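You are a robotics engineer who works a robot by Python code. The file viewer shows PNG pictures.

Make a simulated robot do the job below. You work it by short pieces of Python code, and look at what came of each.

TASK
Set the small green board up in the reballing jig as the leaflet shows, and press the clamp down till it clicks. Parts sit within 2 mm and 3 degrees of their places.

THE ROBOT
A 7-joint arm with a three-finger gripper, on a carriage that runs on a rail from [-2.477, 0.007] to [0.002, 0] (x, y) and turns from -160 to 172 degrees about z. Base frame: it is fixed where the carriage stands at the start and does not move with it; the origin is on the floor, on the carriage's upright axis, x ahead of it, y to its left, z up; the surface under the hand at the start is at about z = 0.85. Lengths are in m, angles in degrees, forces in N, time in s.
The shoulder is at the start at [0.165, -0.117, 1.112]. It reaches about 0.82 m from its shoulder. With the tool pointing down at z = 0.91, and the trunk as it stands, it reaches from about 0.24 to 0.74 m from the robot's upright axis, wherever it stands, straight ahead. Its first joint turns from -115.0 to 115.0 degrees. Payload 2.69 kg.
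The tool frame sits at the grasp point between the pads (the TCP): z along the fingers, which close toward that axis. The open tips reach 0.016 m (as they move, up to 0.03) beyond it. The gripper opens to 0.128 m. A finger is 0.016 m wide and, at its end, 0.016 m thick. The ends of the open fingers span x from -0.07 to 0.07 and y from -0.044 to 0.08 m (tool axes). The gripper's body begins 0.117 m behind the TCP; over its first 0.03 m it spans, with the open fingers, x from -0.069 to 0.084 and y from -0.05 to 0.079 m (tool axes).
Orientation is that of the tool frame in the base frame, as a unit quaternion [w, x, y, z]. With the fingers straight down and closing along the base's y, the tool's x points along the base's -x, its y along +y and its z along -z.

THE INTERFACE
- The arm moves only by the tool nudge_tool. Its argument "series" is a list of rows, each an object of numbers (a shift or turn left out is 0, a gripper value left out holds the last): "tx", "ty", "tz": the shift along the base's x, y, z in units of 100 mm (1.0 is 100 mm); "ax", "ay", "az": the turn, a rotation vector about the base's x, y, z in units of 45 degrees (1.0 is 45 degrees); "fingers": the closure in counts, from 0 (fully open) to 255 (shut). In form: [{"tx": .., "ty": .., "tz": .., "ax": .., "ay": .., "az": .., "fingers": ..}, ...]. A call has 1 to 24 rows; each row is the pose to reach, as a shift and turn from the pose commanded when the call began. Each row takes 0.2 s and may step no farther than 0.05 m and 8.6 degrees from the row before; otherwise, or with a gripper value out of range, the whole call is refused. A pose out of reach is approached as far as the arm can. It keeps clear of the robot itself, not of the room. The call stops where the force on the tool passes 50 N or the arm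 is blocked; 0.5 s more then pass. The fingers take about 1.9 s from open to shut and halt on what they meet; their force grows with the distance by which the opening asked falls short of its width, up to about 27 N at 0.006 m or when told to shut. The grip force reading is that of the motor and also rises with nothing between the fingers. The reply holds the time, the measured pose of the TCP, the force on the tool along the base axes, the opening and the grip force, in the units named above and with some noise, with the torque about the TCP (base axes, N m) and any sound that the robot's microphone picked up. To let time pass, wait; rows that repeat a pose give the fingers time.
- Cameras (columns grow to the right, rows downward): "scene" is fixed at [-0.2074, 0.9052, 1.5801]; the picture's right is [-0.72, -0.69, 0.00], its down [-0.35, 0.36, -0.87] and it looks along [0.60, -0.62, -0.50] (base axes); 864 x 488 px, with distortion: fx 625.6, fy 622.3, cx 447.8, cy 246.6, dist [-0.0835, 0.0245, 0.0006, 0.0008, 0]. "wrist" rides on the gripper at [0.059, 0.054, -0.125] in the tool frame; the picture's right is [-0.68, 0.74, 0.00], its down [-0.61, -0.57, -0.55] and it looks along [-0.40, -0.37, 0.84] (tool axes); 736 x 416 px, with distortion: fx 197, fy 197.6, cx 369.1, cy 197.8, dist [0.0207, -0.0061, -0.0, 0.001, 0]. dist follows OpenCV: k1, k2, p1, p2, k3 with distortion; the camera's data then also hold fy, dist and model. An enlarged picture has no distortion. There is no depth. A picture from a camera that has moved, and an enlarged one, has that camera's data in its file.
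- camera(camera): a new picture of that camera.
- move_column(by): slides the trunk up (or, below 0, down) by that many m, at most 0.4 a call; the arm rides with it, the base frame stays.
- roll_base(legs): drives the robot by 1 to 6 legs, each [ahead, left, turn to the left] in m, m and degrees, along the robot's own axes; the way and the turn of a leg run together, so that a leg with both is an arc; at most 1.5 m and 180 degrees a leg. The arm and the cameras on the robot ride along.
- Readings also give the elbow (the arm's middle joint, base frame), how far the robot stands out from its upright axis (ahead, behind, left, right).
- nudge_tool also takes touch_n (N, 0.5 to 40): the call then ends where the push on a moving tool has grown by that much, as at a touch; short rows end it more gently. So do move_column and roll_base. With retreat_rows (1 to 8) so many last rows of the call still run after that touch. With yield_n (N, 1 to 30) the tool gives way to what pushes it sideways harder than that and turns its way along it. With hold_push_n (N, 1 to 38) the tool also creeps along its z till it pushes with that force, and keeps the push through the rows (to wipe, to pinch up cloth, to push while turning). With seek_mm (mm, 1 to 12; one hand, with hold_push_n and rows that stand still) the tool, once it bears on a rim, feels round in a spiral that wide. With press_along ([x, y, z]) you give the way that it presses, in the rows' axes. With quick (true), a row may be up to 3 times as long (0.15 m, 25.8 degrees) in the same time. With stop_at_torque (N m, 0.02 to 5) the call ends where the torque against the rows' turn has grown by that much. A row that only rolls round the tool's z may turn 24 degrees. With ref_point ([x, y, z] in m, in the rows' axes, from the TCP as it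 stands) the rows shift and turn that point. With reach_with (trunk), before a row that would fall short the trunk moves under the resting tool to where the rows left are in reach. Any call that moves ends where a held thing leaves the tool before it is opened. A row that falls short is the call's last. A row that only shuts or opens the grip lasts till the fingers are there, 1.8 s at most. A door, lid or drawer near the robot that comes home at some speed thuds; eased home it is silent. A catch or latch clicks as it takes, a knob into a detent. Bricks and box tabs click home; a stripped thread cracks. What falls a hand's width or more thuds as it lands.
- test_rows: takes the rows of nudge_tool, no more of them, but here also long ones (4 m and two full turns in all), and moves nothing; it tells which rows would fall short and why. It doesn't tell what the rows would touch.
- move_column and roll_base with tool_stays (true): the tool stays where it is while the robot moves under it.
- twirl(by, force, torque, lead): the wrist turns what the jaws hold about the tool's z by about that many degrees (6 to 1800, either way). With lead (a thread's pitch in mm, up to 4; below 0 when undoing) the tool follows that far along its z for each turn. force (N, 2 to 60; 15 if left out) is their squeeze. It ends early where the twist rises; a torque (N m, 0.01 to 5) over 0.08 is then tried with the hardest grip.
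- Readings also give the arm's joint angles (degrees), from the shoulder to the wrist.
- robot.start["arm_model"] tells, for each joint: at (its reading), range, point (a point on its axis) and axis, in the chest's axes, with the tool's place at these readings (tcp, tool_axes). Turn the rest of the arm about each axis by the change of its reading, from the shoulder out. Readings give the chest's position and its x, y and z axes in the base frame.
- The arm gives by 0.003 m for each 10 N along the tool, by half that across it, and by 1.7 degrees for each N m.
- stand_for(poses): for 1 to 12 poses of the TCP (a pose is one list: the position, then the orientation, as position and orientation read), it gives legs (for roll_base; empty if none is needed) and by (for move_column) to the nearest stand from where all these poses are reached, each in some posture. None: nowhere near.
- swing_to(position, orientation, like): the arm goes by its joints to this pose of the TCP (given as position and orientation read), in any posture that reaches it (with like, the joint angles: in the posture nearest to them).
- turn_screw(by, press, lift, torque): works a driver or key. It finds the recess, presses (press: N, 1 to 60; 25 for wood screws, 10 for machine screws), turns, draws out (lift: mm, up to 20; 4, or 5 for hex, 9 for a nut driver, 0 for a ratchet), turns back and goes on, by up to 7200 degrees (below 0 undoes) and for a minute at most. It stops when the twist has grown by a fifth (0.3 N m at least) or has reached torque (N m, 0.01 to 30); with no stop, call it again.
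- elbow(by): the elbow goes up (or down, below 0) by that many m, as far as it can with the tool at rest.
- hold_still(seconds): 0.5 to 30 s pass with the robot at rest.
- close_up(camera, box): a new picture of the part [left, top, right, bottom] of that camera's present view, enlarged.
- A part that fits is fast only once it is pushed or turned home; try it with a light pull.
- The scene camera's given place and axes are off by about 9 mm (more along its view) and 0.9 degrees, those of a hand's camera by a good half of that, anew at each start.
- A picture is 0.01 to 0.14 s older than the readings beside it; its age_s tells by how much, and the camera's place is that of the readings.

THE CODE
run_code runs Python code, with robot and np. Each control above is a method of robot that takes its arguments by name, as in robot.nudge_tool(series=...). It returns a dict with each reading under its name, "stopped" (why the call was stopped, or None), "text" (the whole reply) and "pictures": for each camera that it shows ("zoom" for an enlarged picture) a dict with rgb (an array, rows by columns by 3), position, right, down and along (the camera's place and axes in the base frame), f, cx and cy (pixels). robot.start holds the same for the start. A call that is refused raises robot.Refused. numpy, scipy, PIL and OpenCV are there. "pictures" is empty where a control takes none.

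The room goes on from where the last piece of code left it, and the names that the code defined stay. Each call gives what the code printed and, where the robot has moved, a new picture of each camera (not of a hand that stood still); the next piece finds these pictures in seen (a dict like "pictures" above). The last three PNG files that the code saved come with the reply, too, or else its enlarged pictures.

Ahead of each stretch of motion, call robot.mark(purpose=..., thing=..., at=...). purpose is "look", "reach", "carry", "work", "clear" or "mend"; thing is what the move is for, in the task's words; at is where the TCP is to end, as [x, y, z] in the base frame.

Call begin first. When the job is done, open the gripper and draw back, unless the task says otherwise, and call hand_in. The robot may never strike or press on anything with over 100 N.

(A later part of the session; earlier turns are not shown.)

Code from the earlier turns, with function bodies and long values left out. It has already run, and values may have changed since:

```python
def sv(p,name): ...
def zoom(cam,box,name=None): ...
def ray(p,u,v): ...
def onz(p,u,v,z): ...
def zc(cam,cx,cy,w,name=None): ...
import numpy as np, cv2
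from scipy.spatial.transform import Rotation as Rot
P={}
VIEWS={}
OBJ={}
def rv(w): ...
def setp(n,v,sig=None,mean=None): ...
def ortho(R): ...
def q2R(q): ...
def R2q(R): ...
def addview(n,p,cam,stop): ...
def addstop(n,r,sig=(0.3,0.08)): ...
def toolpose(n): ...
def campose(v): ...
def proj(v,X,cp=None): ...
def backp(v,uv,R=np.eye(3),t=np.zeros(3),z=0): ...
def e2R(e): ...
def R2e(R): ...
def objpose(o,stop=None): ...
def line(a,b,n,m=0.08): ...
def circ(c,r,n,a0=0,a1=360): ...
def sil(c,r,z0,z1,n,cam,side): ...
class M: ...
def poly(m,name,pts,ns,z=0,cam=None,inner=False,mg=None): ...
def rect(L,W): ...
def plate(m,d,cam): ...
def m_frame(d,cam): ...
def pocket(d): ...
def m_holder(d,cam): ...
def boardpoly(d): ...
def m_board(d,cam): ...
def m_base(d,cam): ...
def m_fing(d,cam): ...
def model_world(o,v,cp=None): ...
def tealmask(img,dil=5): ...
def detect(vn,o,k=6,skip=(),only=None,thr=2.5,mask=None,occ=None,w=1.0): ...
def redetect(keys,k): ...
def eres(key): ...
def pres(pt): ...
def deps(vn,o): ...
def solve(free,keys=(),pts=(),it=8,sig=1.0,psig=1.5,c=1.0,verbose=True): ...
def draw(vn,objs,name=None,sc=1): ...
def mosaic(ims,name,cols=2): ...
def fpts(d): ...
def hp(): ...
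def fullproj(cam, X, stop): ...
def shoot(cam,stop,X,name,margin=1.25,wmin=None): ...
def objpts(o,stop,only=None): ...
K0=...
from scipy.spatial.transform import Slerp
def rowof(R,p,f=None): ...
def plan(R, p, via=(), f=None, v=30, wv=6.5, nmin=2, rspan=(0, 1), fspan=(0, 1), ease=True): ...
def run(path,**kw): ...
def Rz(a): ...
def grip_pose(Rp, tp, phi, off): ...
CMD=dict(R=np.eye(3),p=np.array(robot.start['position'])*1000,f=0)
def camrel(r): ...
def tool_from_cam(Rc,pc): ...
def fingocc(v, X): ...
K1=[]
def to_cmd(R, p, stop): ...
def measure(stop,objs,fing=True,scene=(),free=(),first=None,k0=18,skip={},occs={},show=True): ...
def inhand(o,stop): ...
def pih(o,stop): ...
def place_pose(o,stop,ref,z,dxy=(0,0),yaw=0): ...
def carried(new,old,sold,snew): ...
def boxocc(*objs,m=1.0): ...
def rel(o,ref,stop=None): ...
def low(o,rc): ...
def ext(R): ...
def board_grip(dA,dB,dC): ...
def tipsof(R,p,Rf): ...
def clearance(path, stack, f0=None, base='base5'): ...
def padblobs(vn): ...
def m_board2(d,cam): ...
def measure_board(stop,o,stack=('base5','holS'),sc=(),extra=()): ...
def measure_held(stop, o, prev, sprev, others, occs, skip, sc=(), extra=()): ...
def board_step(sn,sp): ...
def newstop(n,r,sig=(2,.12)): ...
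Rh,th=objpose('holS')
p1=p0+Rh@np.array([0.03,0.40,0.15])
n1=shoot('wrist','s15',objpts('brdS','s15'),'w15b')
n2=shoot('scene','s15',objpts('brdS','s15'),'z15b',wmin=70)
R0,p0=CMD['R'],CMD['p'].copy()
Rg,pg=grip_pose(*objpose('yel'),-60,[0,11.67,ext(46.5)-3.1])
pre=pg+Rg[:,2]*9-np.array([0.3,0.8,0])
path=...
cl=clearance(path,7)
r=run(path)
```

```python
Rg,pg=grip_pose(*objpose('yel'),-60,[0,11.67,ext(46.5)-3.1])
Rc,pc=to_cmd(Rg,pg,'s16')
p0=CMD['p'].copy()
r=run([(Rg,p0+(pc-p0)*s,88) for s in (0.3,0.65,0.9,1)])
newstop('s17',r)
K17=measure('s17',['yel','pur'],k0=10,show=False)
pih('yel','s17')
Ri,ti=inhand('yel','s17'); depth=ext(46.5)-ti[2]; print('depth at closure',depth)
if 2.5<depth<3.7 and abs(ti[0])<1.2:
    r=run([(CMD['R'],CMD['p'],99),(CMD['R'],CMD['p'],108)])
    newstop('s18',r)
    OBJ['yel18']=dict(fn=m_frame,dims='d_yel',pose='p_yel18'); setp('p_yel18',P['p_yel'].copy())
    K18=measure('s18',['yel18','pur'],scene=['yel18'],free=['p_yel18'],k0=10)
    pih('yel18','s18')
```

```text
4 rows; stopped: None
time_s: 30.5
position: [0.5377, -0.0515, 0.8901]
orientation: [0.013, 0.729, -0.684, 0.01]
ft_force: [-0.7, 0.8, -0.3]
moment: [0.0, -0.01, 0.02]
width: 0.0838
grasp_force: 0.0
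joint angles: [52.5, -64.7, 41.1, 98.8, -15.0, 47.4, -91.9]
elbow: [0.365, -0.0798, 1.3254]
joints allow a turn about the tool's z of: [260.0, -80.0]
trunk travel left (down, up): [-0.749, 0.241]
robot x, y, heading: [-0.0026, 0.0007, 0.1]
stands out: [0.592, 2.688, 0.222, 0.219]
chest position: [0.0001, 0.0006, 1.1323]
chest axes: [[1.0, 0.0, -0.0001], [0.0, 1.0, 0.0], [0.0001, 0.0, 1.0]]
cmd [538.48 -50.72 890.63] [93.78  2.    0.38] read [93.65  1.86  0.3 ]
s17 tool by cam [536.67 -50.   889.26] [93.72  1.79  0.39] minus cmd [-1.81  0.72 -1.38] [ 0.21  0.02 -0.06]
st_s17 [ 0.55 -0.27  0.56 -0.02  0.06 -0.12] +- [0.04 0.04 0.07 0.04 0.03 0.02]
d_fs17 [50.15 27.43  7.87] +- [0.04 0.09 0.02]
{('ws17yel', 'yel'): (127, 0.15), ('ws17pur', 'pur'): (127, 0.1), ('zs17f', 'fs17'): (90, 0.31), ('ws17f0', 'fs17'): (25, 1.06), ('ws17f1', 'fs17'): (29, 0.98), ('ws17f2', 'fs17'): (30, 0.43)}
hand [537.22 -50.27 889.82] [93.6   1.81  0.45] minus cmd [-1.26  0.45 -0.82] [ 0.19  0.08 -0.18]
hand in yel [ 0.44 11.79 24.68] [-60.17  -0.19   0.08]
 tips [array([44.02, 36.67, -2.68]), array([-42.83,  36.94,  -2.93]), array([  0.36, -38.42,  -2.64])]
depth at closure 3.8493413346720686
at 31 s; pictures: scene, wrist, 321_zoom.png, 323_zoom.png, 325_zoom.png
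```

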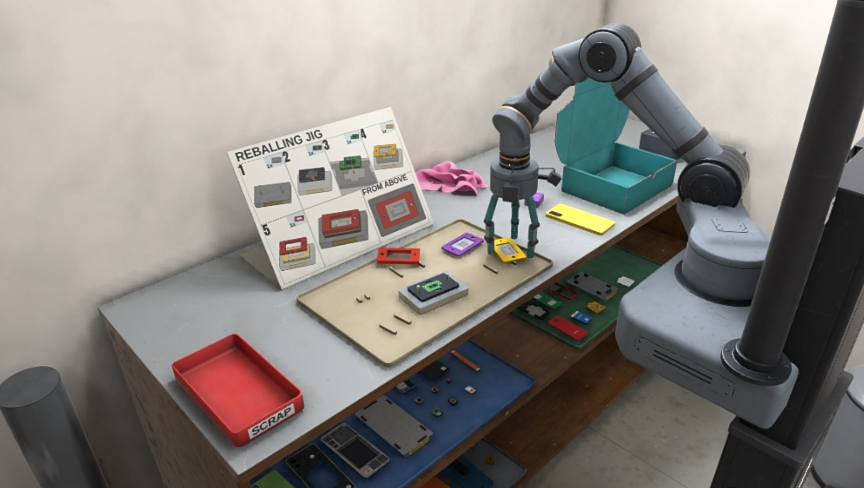

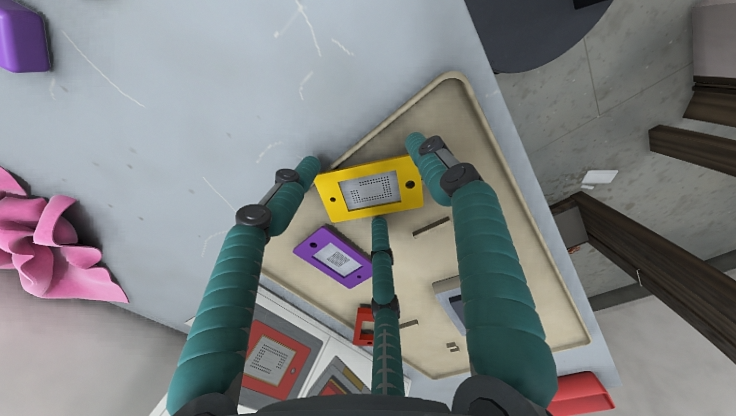

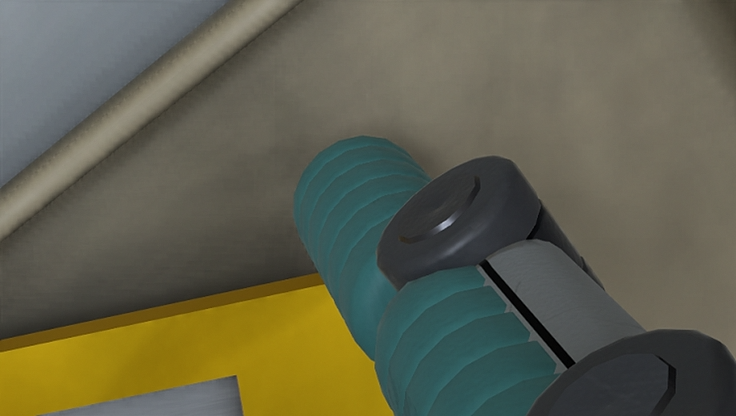

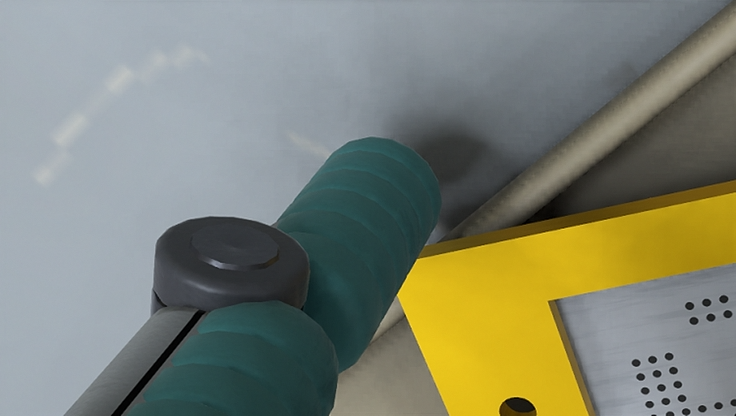

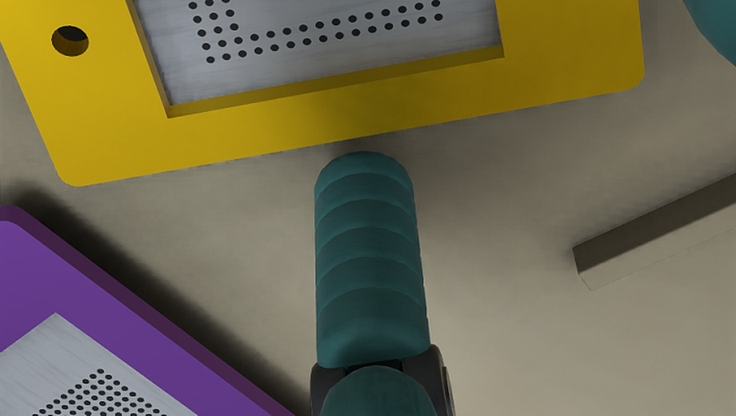

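```python
p1=CMD['p']+[0,0,0.3]
r=run([(CMD['R'],p1,98),(CMD['R'],p1,110)])
newstop('s18',r)
OBJ['yel18']=dict(fn=m_frame,dims='d_yel',pose='p_yel18'); setp('p_yel18',P['p_yel'].copy())
K18=measure('s18',['yel18','pur'],scene=['yel18'],free=['p_yel18'],k0=10)
pih('yel18','s18')
```

```text
2 rows; stopped: None
time_s: 31.7
position: [0.5391, -0.0505, 0.8919]
orientation: [0.013, 0.729, -0.684, 0.009]
ft_force: [-0.2, -0.2, -0.2]
moment: [0.0, -0.01, -0.02]
width: 0.0763
grasp_force: 14.4
joint angles: [52.4, -64.6, 41.1, 98.6, -15.1, 47.7, -91.9]
elbow: [0.365, -0.0798, 1.3254]
joints allow a turn about the tool's z of: [260.0, -80.0]
trunk travel left (down, up): [-0.749, 0.241]
robot x, y, heading: [-0.0026, 0.0007, 0.1]
stands out: [0.593, 2.688, 0.222, 0.218]
chest position: [0.0001, 0.0006, 1.1323]
chest axes: [[1.0, 0.0, 0.0], [0.0, 1.0, 0.0], [0.0, 0.0, 1.0]]
cmd [538.48 -50.72 890.93] [93.78  2.    0.38] read [93.65  1.77  0.38]
s18 tool by cam [537.72 -50.47 890.53] [93.65  1.89  0.32] minus cmd [-0.76  0.25 -0.41] [ 0.12 -0.06 -0.13]
st_s18 [ 0.25  0.78 -0.17  0.09  0.08  0.  ] +- [0.07 0.09 0.1  0.05 0.04 0.05]
p_yel18 [543.37 -40.21 864.85 153.52   0.72   1.99] +- [0.06 0.07 0.06 0.06 0.06 0.09]
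d_fs18 [46.15 28.36  7.87] +- [0.04 0.11 0.02]
{('ws18yel18', 'yel18'): (110, 0.09), ('ws18pur', 'pur'): (125, 0.1), ('zs18yel18', 'yel18'): (114, 0.08), ('zs18f', 'fs18'): (89, 0.19), ('ws18f0', 'fs18'): (25, 0.89), ('ws18f1', 'fs18'): (30, 0.84), ('ws18f2', 'fs18'): (25, 0.5)}
hand [537.98 -49.69 890.36] [93.65  1.8   0.39] minus cmd [-0.5   1.03 -0.58] [ 0.21  0.02 -0.12]
hand in yel18 [ 0.28 11.77 25.11] [-59.86  -0.28   0.02]
 tips [array([40.28, 34.83, -3.23]), array([-39.67,  34.64,  -3.45]), array([  0.47, -34.5 ,  -3.05])]
at 32 s; pictures: scene, wrist, a.png
```

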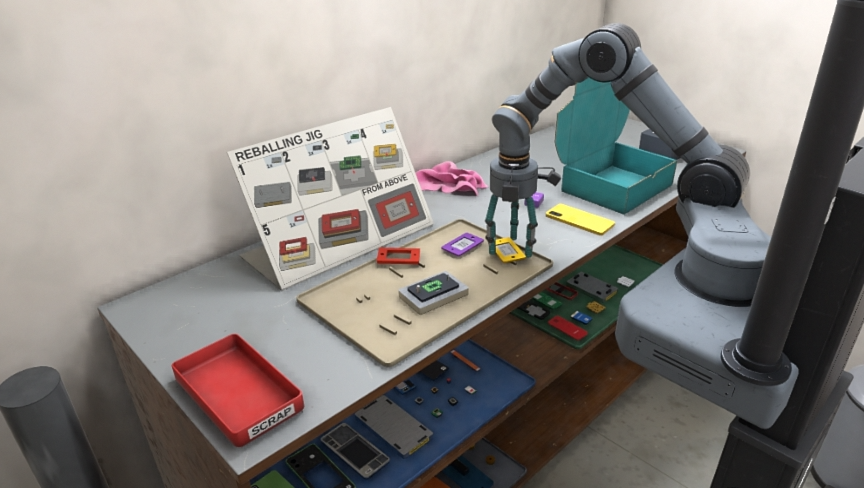

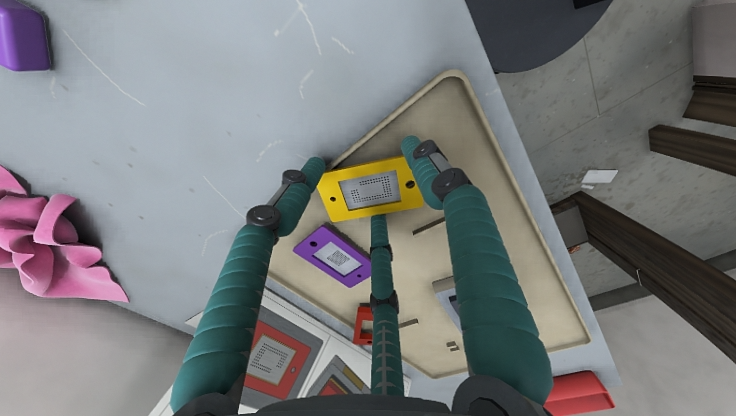

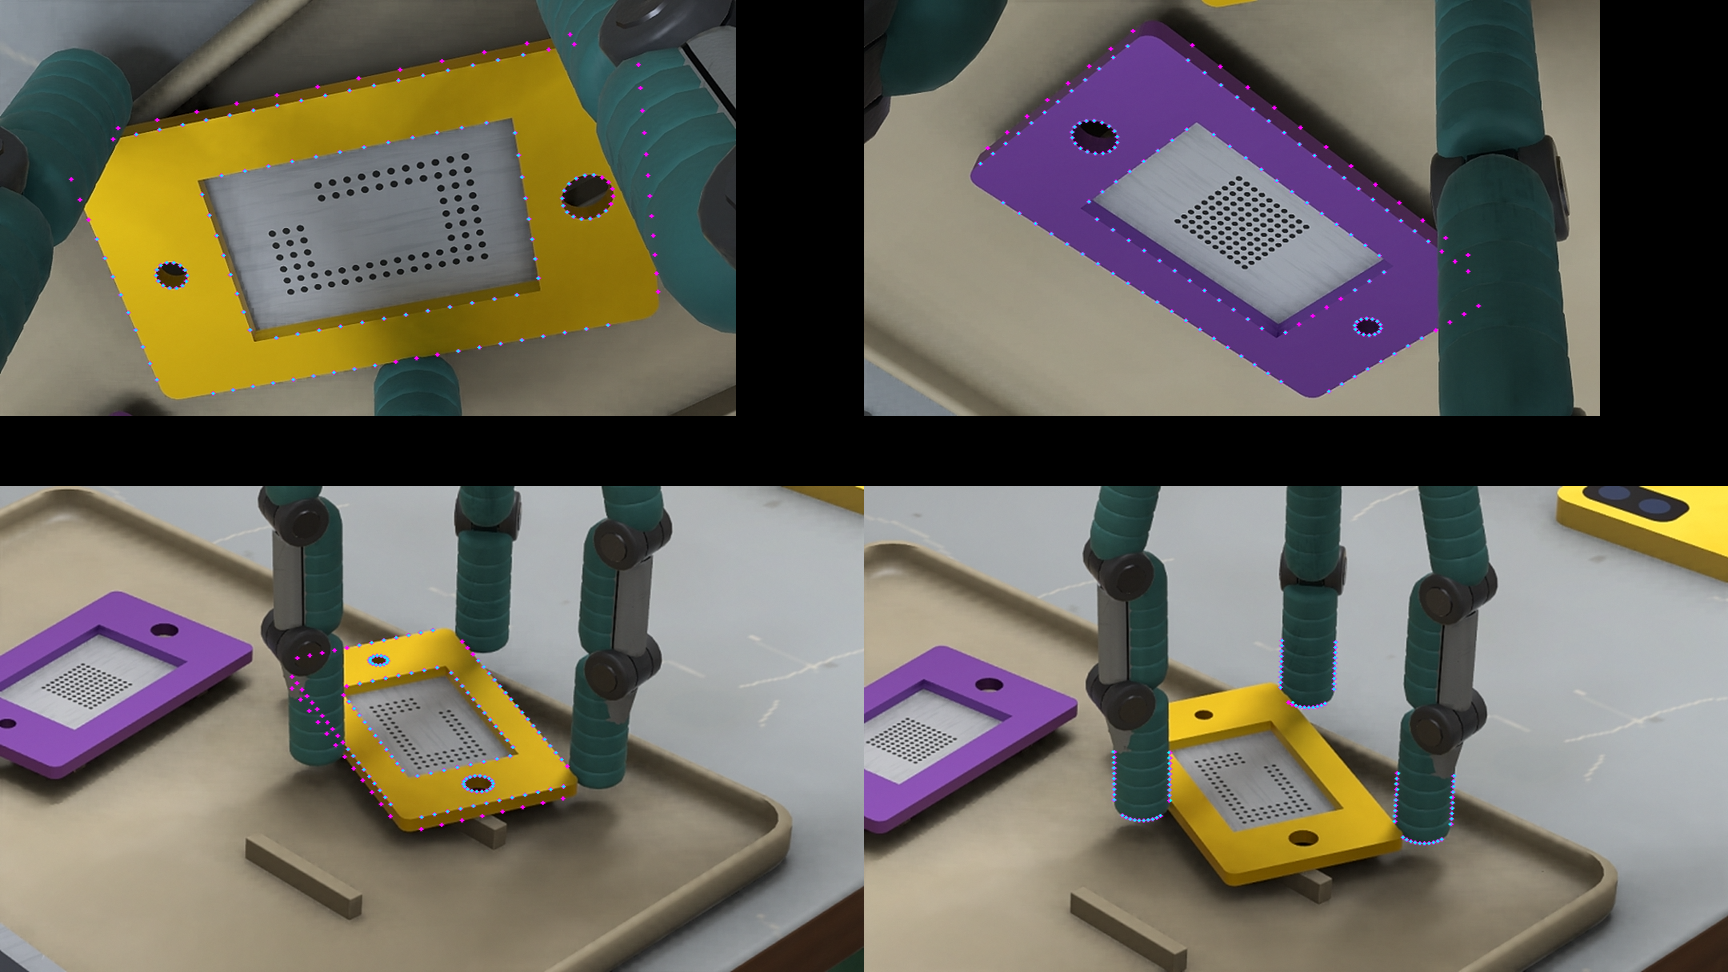

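```python
def plate_track(path,o,stop):
    Ri,ti=inhand(o,stop); Rr,tr=objpose('base5'); T=P[OBJ[o]['dims']][2]; out=[]
    for R,p,f in path:
        Rp=R@Ri.T; tp=p-Rp@ti; c=(np.array([[*q,-T] for q in rect(92,54)])@Rp.T+tp-tr)@Rr
        out.append((int(np.linalg.norm(c.mean(0)[:2])),round(float(c[:,2].min()-21),1)))
    return out
Rp,pp=place_pose('yel18','s18','base5',28.5); pc=pp-np.array([-0.5,0.7,0])
robot.mark(purpose='carry',thing='yellow stencil, onto the pins over the board',at=list(place_pose('yel18','s18','base5',11)[1]/1000))
path=plan(Rp,pc+[0,0,2],via=[CMD['p']+[0,0,78],pc+[0,-5,44]],v=31,wv=8,rspan=(0.06,0.92))+[(Rp,pc,None)]
tr_=plate_track(path,'yel18','s18'); print(tr_); assert all(h>3 for d,h in tr_ if d<130)
r=run(path)
newstop('s19',r); carried('yel19','yel18','s18','s19')
K19=measure_held('s19','yel19','yel18','s18',['base5','pur','red'],{'base5':boxocc('holS','yel19',m=2)},{},sc=['base5'])
pih('yel19','s19'); rel('yel19','base5')
```

```text
[(229, -20.8), (223, -8.0), (210, 4.6), (192, 15.1), (171, 23.0), (147, 28.5), (123, 32.0), (98, 33.5), (74, 33.1), (52, 31.0), (32, 27.2), (16, 21.5), (5, 13.8), (0, 5.5), (0, 3.5)]
15 rows; stopped: None
time_s: 35.0
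position: [0.532, 0.1914, 0.9216]
orientation: [0.005, -0.186, 0.983, 0.004]
ft_force: [0.3, -0.1, -1.0]
moment: [-0.01, -0.01, 0.01]
width: 0.0759
grasp_force: 13.8
joint angles: [30.0, -68.7, 43.4, 84.5, -16.2, 60.4, 1.1]
elbow: [0.3664, 0.0633, 1.3173]
joints allow a turn about the tool's z of: [170.0, -170.0]
trunk travel left (down, up): [-0.749, 0.241]
robot x, y, heading: [-0.0026, 0.0007, 0.1]
stands out: [0.596, 2.688, 0.256, 0.218]
chest position: [0.0001, 0.0006, 1.133]
chest axes: [[1.0, 0.0, 0.0], [0.0, 1.0, 0.0], [0.0, 0.0, 1.0]]
cmd [530.52 190.37 922.53] [21.14 -0.29  0.02] read [21.43 -0.65  0.34]
s19 tool by cam [531.27 191.82 921.62] [21.28 -0.4   0.21] minus cmd [ 0.75  1.45 -0.91] [ 0.22 -0.04  0.15]
st_s19 [ 0.18 -0.28 -0.18  0.03 -0.01  0.09] +- [0.06 0.14 0.21 0.04 0.05 0.04]
{('ws19base5', 'base5'): (27, 0.08), ('ws19pur', 'pur'): (42, 0.05), ('ws19red', 'red'): (93, 0.06), ('zs19base5', 'base5'): (53, 0.07)}
hand [531.45 191.54 921.44] [21.37 -0.42  0.23] minus cmd [ 0.93  1.17 -1.09] [ 0.25 -0.05  0.24]
p_yel19 [543.11 189.49 896.16  81.24  -0.23  -0.07] +- [0.08 0.09 0.08 0.07 0.07 0.08]
st_s19 [ 0.17 -0.29 -0.13  0.04  0.    0.09] +- [0.05 0.09 0.11 0.03 0.03 0.02]
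{('ws19base5', 'base5'): (27, 0.08), ('ws19pur', 'pur'): (42, 0.05), ('ws19red', 'red'): (93, 0.06), ('zs19base5', 'base5'): (53, 0.07), ('ws19yel19h', 'yel19'): (110, 0.09), ('ss19yel19h', 'yel19'): (97, 0.06)}
hand in yel19 [ 0.34 11.81 25.34] [-59.86  -0.24   0.08]
 tips [array([40.34, 34.9 , -2.96]), array([-39.6 ,  34.71,  -3.22]), array([  0.54, -34.42,  -2.89])]
yel19 in base5 [ 0.77 -1.41 27.24] [ 0.24 -0.23 -0.07]
at 35 s; pictures: scene, wrist, a.png
```

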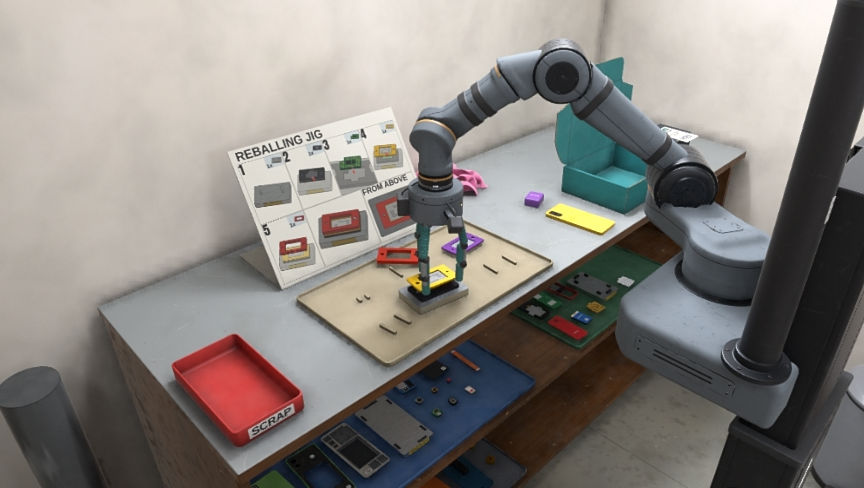

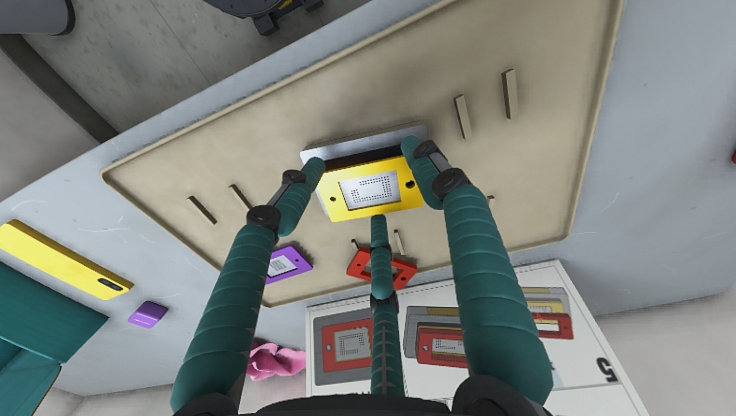

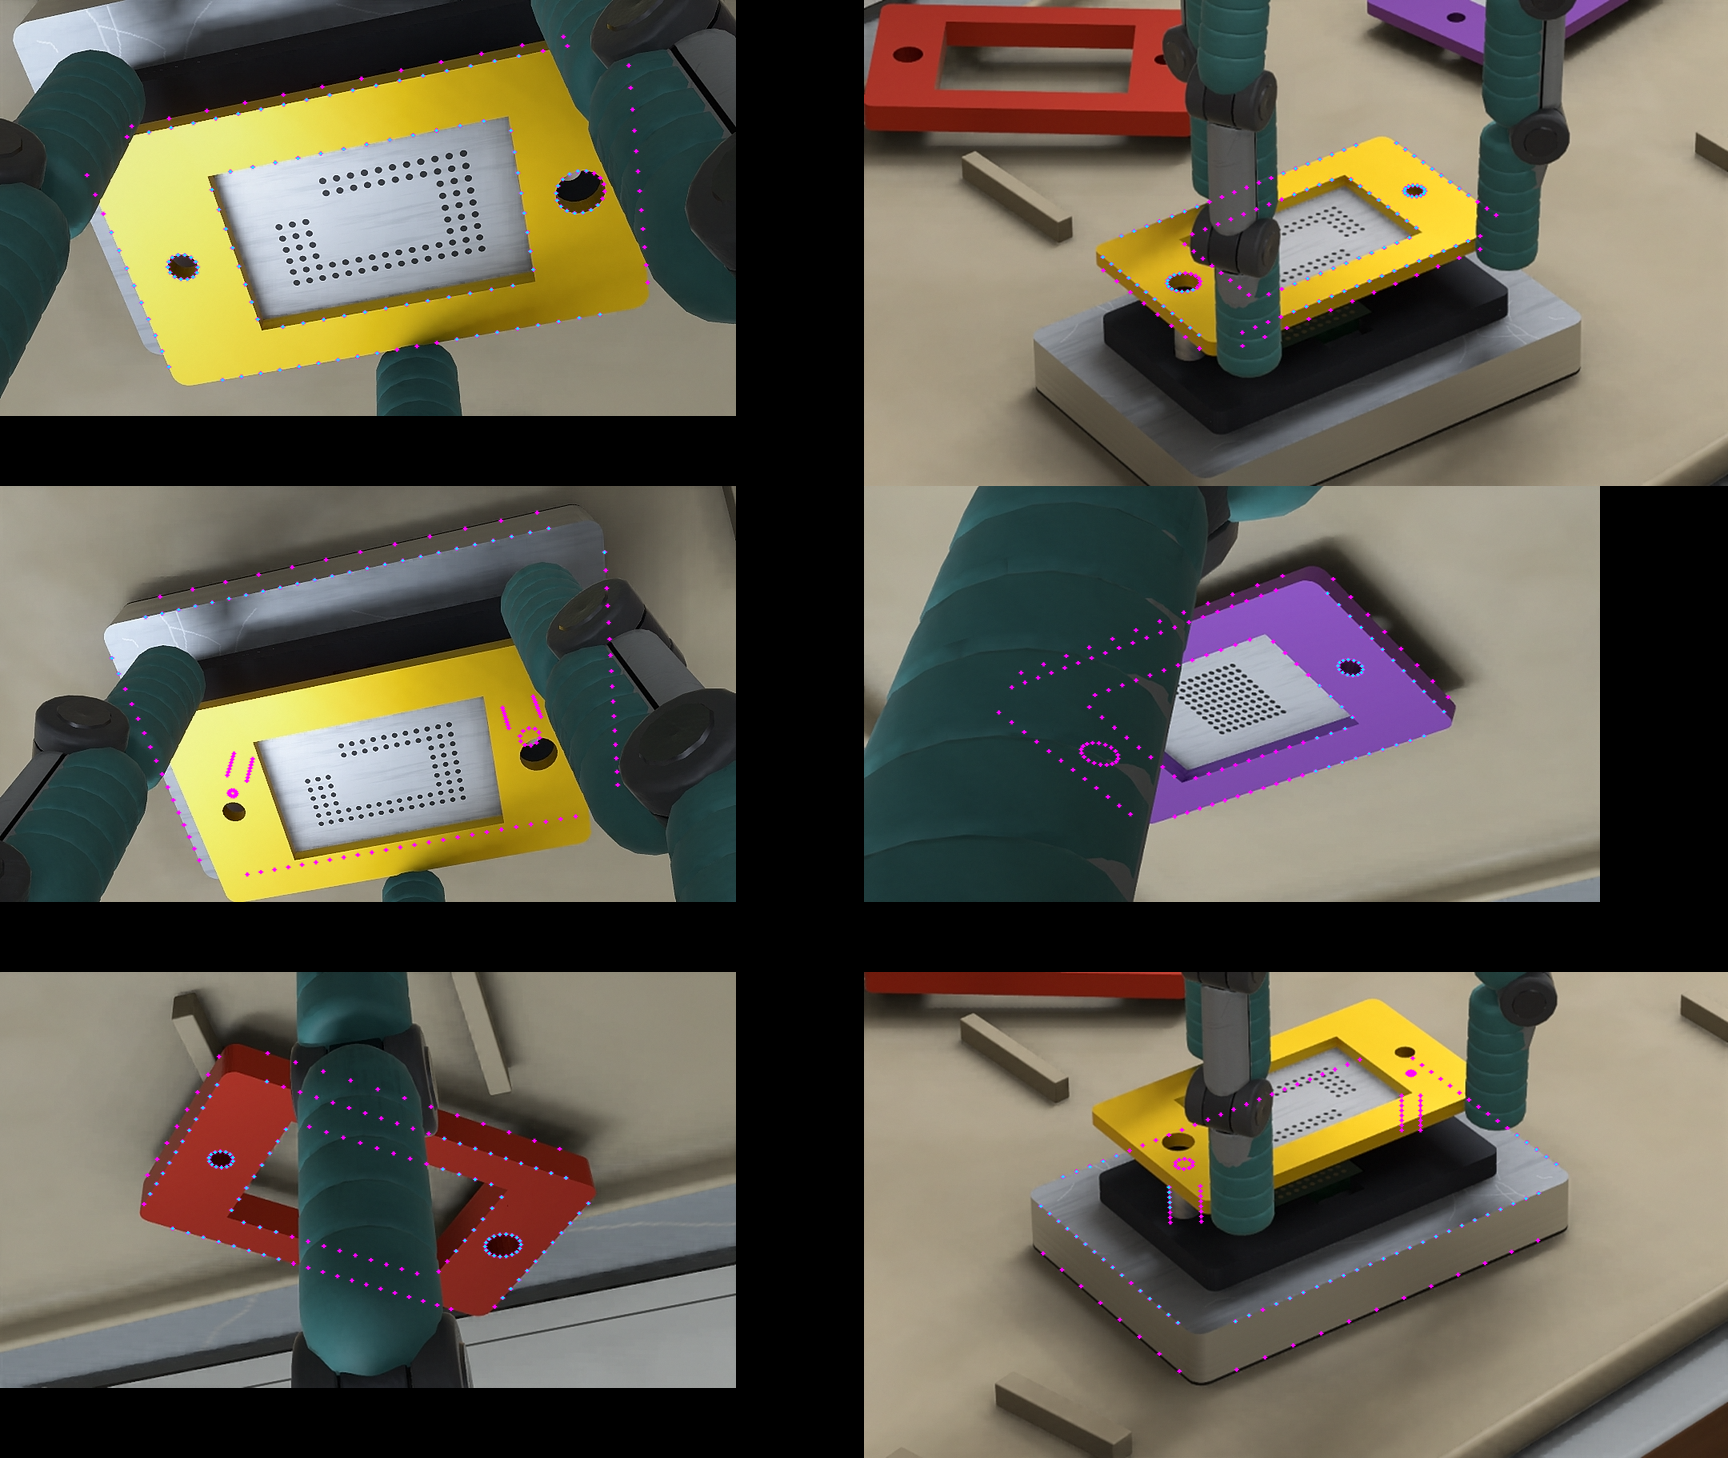

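```python
Rp,pp=place_pose('yel19','s19','base5',24.0); pc=pp-np.array([0.15,0.85,-0.4]); p0=CMD['p'].copy()
path=[(Rp,np.r_[pc[:2],p0[2]+(pc[2]-p0[2])*s],None) for s in (0.2,0.55,0.85,1)]
r=run(path,touch_n=4)
newstop('s20',r); carried('yel20','yel19','s19','s20')
K20=measure_held('s20','yel20','yel19','s19',['base5','pur','red'],{'base5':boxocc('holS','yel20',m=2)},{'yel20':('h',)},sc=['base5'])
pih('yel20','s20'); rel('yel20','base5')
```

```text
4 rows; stopped: None
time_s: 36.0
position: [0.5298, 0.1907, 0.9202]
orientation: [0.005, -0.186, 0.983, 0.004]
ft_force: [-0.6, 0.0, 0.0]
moment: [0.01, 0.02, 0.01]
width: 0.0759
grasp_force: 14.0
joint angles: [30.3, -69.2, 43.6, 84.9, -15.9, 59.6, 1.4]
elbow: [0.3689, 0.0613, 1.3171]
joints allow a turn about the tool's z of: [170.0, -170.0]
trunk travel left (down, up): [-0.749, 0.241]
robot x, y, heading: [-0.0026, 0.0007, 0.1]
stands out: [0.594, 2.688, 0.255, 0.219]
chest position: [0.0001, 0.0006, 1.133]
chest axes: [[1.0, 0.0, 0.0], [0.0, 1.0, 0.0], [0.0, 0.0, 1.0]]
cmd [529.84 190.28 918.65] [21.13 -0.24  0.08] read [21.43 -0.65  0.34]
s20 tool by cam [531.59 190.67 919.35] [21.37 -0.44  0.22] minus cmd [1.75 0.39 0.7 ] [ 0.2  -0.14  0.23]
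st_s20 [-1.79  0.71 -0.81 -0.01  0.04 -0.02] +- [0.06 0.14 0.22 0.04 0.06 0.04]
{('ws20base5', 'base5'): (32, 0.11), ('ws20pur', 'pur'): (42, 0.1), ('ws20red', 'red'): (93, 0.05), ('zs20base5', 'base5'): (47, 0.1)}
hand [529.79 191.37 918.54] [21.34 -0.4   0.22] minus cmd [-0.05  1.09 -0.11] [ 0.19 -0.1   0.21]
p_yel20 [541.42 189.28 893.29  81.22  -0.24  -0.05] +- [0.08 0.09 0.09 0.08 0.08 0.09]
st_s20 [-1.81  0.66 -0.76  0.01  0.05 -0.01] +- [0.05 0.1  0.13 0.03 0.03 0.03]
{('ws20base5', 'base5'): (32, 0.12), ('ws20pur', 'pur'): (42, 0.09), ('ws20red', 'red'): (93, 0.05), ('zs20base5', 'base5'): (47, 0.1), ('ws20yel20h', 'yel20'): (84, 0.07), ('ss20yel20h', 'yel20'): (72, 0.07)}
hand in yel20 [ 0.35 11.8  25.31] [-59.87  -0.24   0.06]
 tips [array([40.35, 34.88, -3.01]), array([-39.59,  34.7 ,  -3.24]), array([  0.54, -34.44,  -2.91])]
yel20 in base5 [ 0.3   0.23 24.38] [ 0.23 -0.24 -0.05]
at 36 s; pictures: scene, wrist, a.png
```

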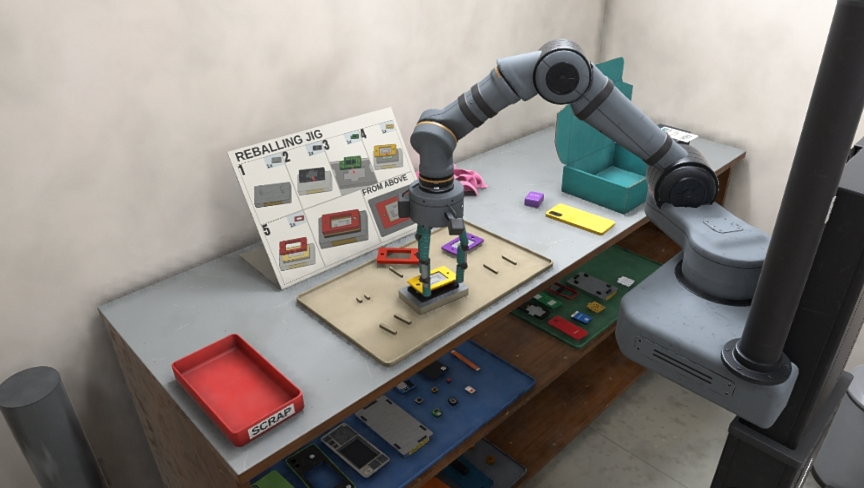

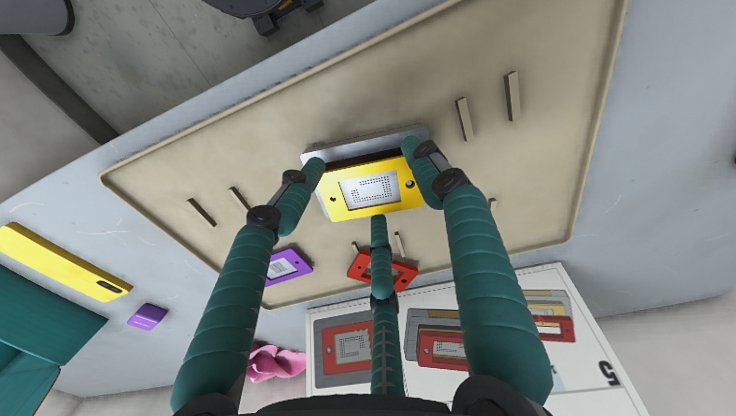

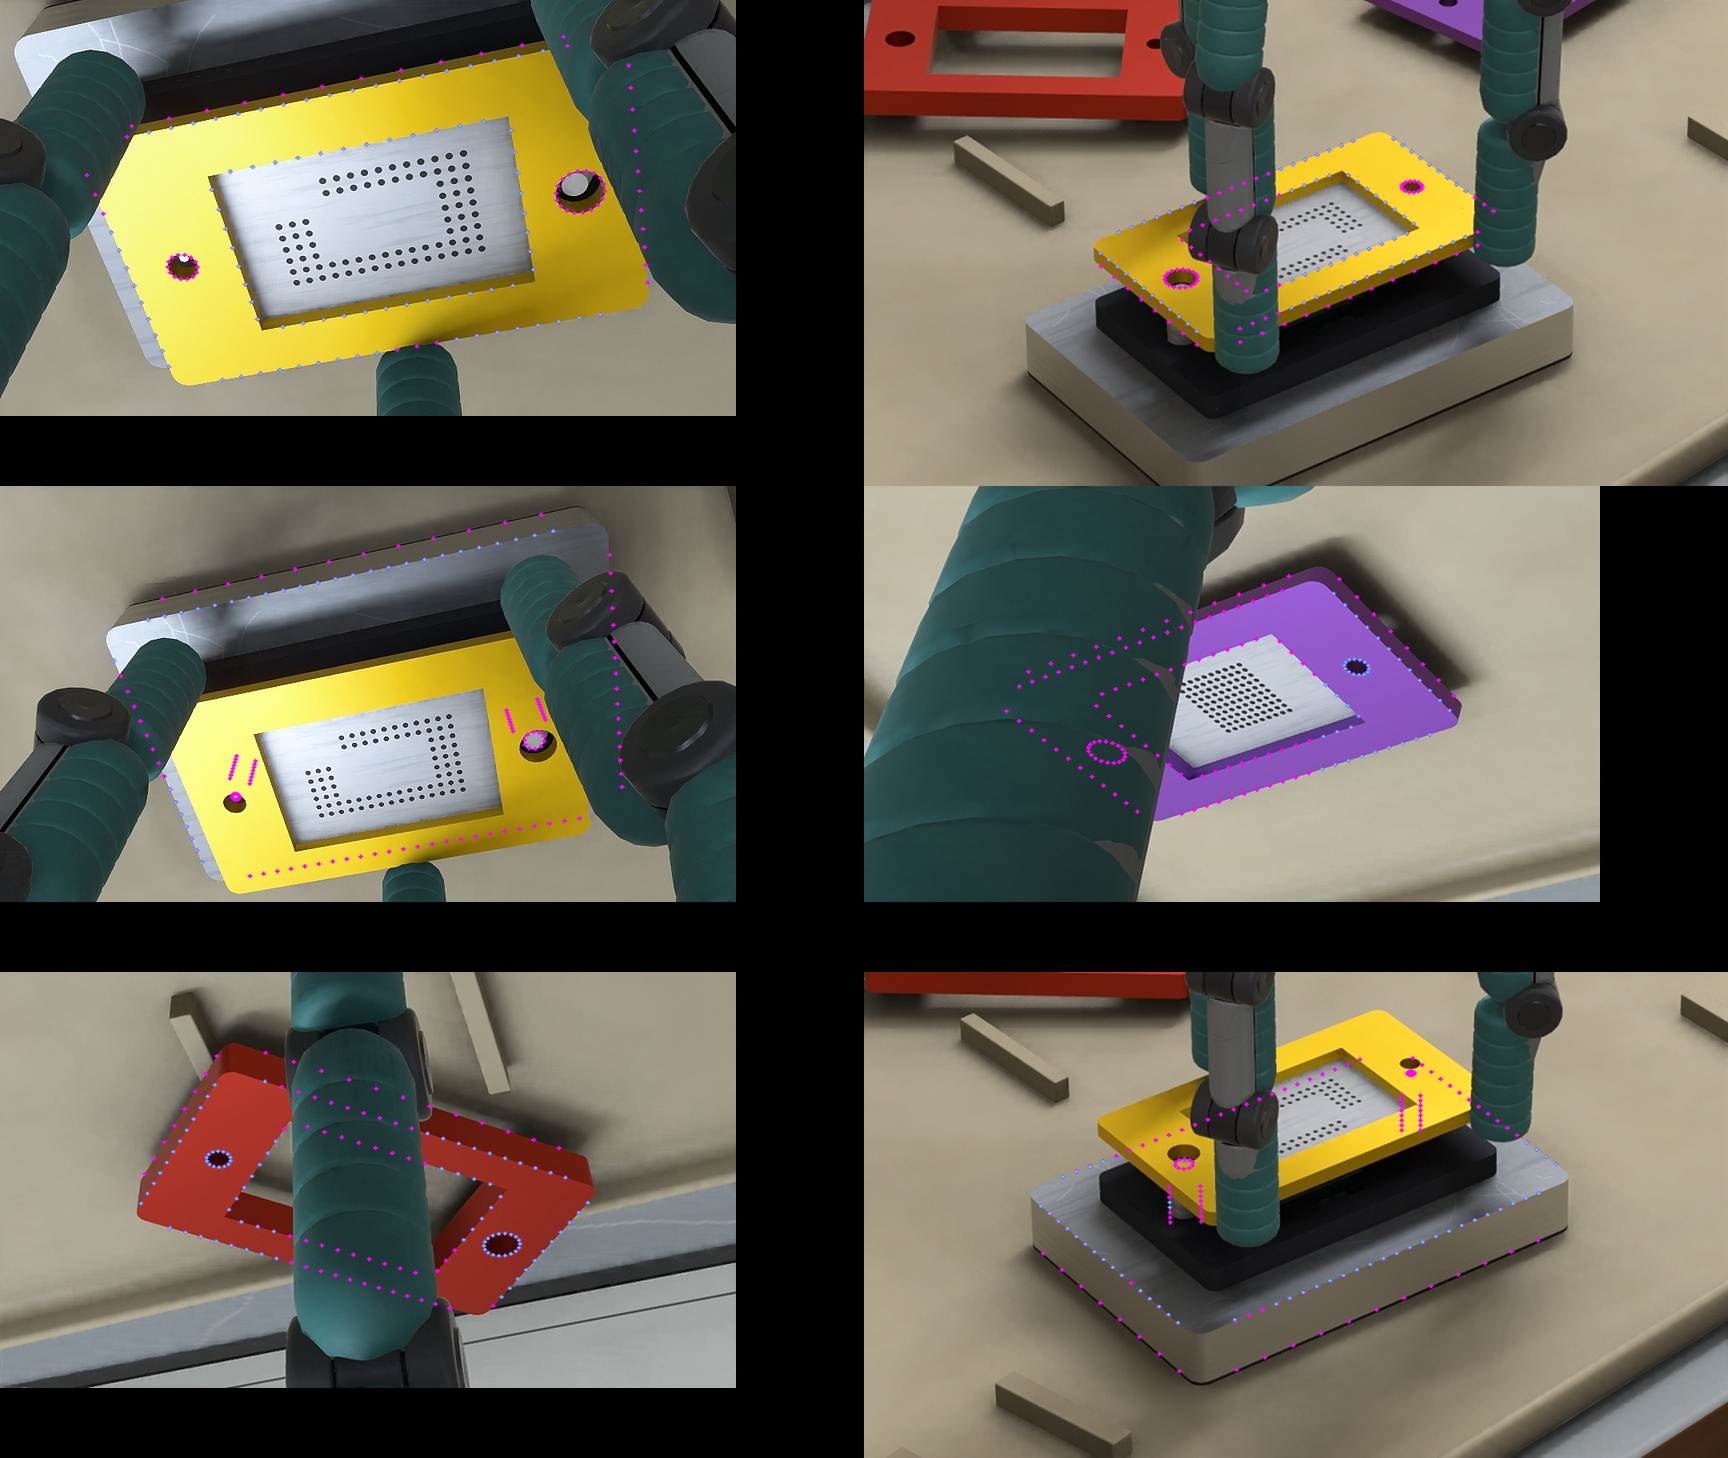

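```python
Rp,pp=place_pose('yel20','s20','base5',10.7); Rc,pc=to_cmd(Rp,pp,'s20'); Rc=Slerp([0,1],Rot.from_matrix([Rc,Rp]))(0.4).as_matrix(); p0=CMD['p'].copy()
path=[(Rc,np.r_[pc[:2],p0[2]+(pc[2]-p0[2])*s],None) for s in (0.12,0.32,0.56,0.78,0.93,1)]
r=run(path,touch_n=5)
newstop('s21',r); carried('yel21','yel20','s20','s21')
OBJ['base21']=dict(fn=m_base,dims='d_base',pose='p_base21'); setp('p_base21',P['p_base5'].copy(),[2,2,.03,2,.02,.02])
K21=measure_held('s21','yel21','yel20','s20',['base21','pur','red'],{'base21':boxocc('holS','yel21',m=2)},{'yel21':('h',)},sc=['base21'],extra=['p_base21'])
pih('yel21','s21'); rel('yel21','base21'); rel('base21','base5')
```

```text
6 rows; stopped: None
time_s: 37.6
position: [0.5309, 0.1907, 0.9056]
orientation: [0.001, -0.181, 0.983, 0.001]
ft_force: [-0.9, 0.8, 1.6]
moment: [-0.01, -0.06, 0.03]
width: 0.0759
grasp_force: 14.4
joint angles: [30.3, -69.0, 45.5, 84.8, -15.5, 58.0, 2.3]
elbow: [0.3718, 0.0662, 1.3065]
joints allow a turn about the tool's z of: [170.0, -170.0]
trunk travel left (down, up): [-0.749, 0.241]
robot x, y, heading: [-0.0027, 0.0007, 0.1]
stands out: [0.595, 2.688, 0.255, 0.218]
chest position: [-0.0002, 0.0005, 1.133]
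chest axes: [[1.0, 0.0001, 0.0003], [-0.0001, 1.0, 0.0001], [-0.0003, -0.0001, 1.0]]
cmd [530.07 190.09 904.99] [20.99 -0.14 -0.04] read [20.87 -0.13  0.09]
s21 tool by cam [532.18 191.73 906.15] [21.   -0.16  0.01] minus cmd [2.11 1.64 1.17] [0.05 0.   0.  ]
st_s21 [-1.85 -0.57 -0.89  0.04  0.15 -0.12] +- [0.08 0.1  0.16 0.03 0.04 0.03]
p_base21 [541.6  188.97 868.92  80.96  -0.     0.  ] +- [0.07 0.06 0.03 0.07 0.02 0.02]
{('ws21base21', 'base21'): (63, 0.14), ('ws21pur', 'pur'): (39, 0.1), ('ws21red', 'red'): (90, 0.08), ('zs21base21', 'base21'): (63, 0.1)}
hand [530.34 191.16 905.26] [20.88 -0.03  0.1 ] minus cmd [0.27 1.07 0.28] [ 0.09  0.15 -0.12]
p_yel21 [541.81 188.85 879.92  80.77   0.     0.22] +- [0.1  0.1  0.1  0.08 0.08 0.09]
st_s21 [-1.87 -0.62 -0.88  0.05  0.14 -0.1 ] +- [0.08 0.09 0.12 0.03 0.03 0.02]
p_base21 [541.58 188.96 868.92  80.97  -0.     0.  ] +- [0.06 0.06 0.03 0.07 0.02 0.02]
{('ws21base21', 'base21'): (63, 0.14), ('ws21pur', 'pur'): (39, 0.1), ('ws21red', 'red'): (90, 0.07), ('zs21base21', 'base21'): (63, 0.1), ('ws21yel21h', 'yel21'): (84, 0.08), ('ss21yel21h', 'yel21'): (72, 0.08)}
hand in yel21 [ 0.4  11.81 25.3 ] [-59.88  -0.23  -0.01]
 tips [array([40.37, 34.88, -3.06]), array([-39.57,  34.7 ,  -3.22]), array([  0.55, -34.44,  -2.9 ])]
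yel21 in base21 [-0.07 -0.24 11.  ] [-0.2   0.    0.22]
base21 in base5 [0.01 0.02 0.  ] [-0.03 -0.    0.  ]
at 38 s; pictures: scene, wrist, a.png
```

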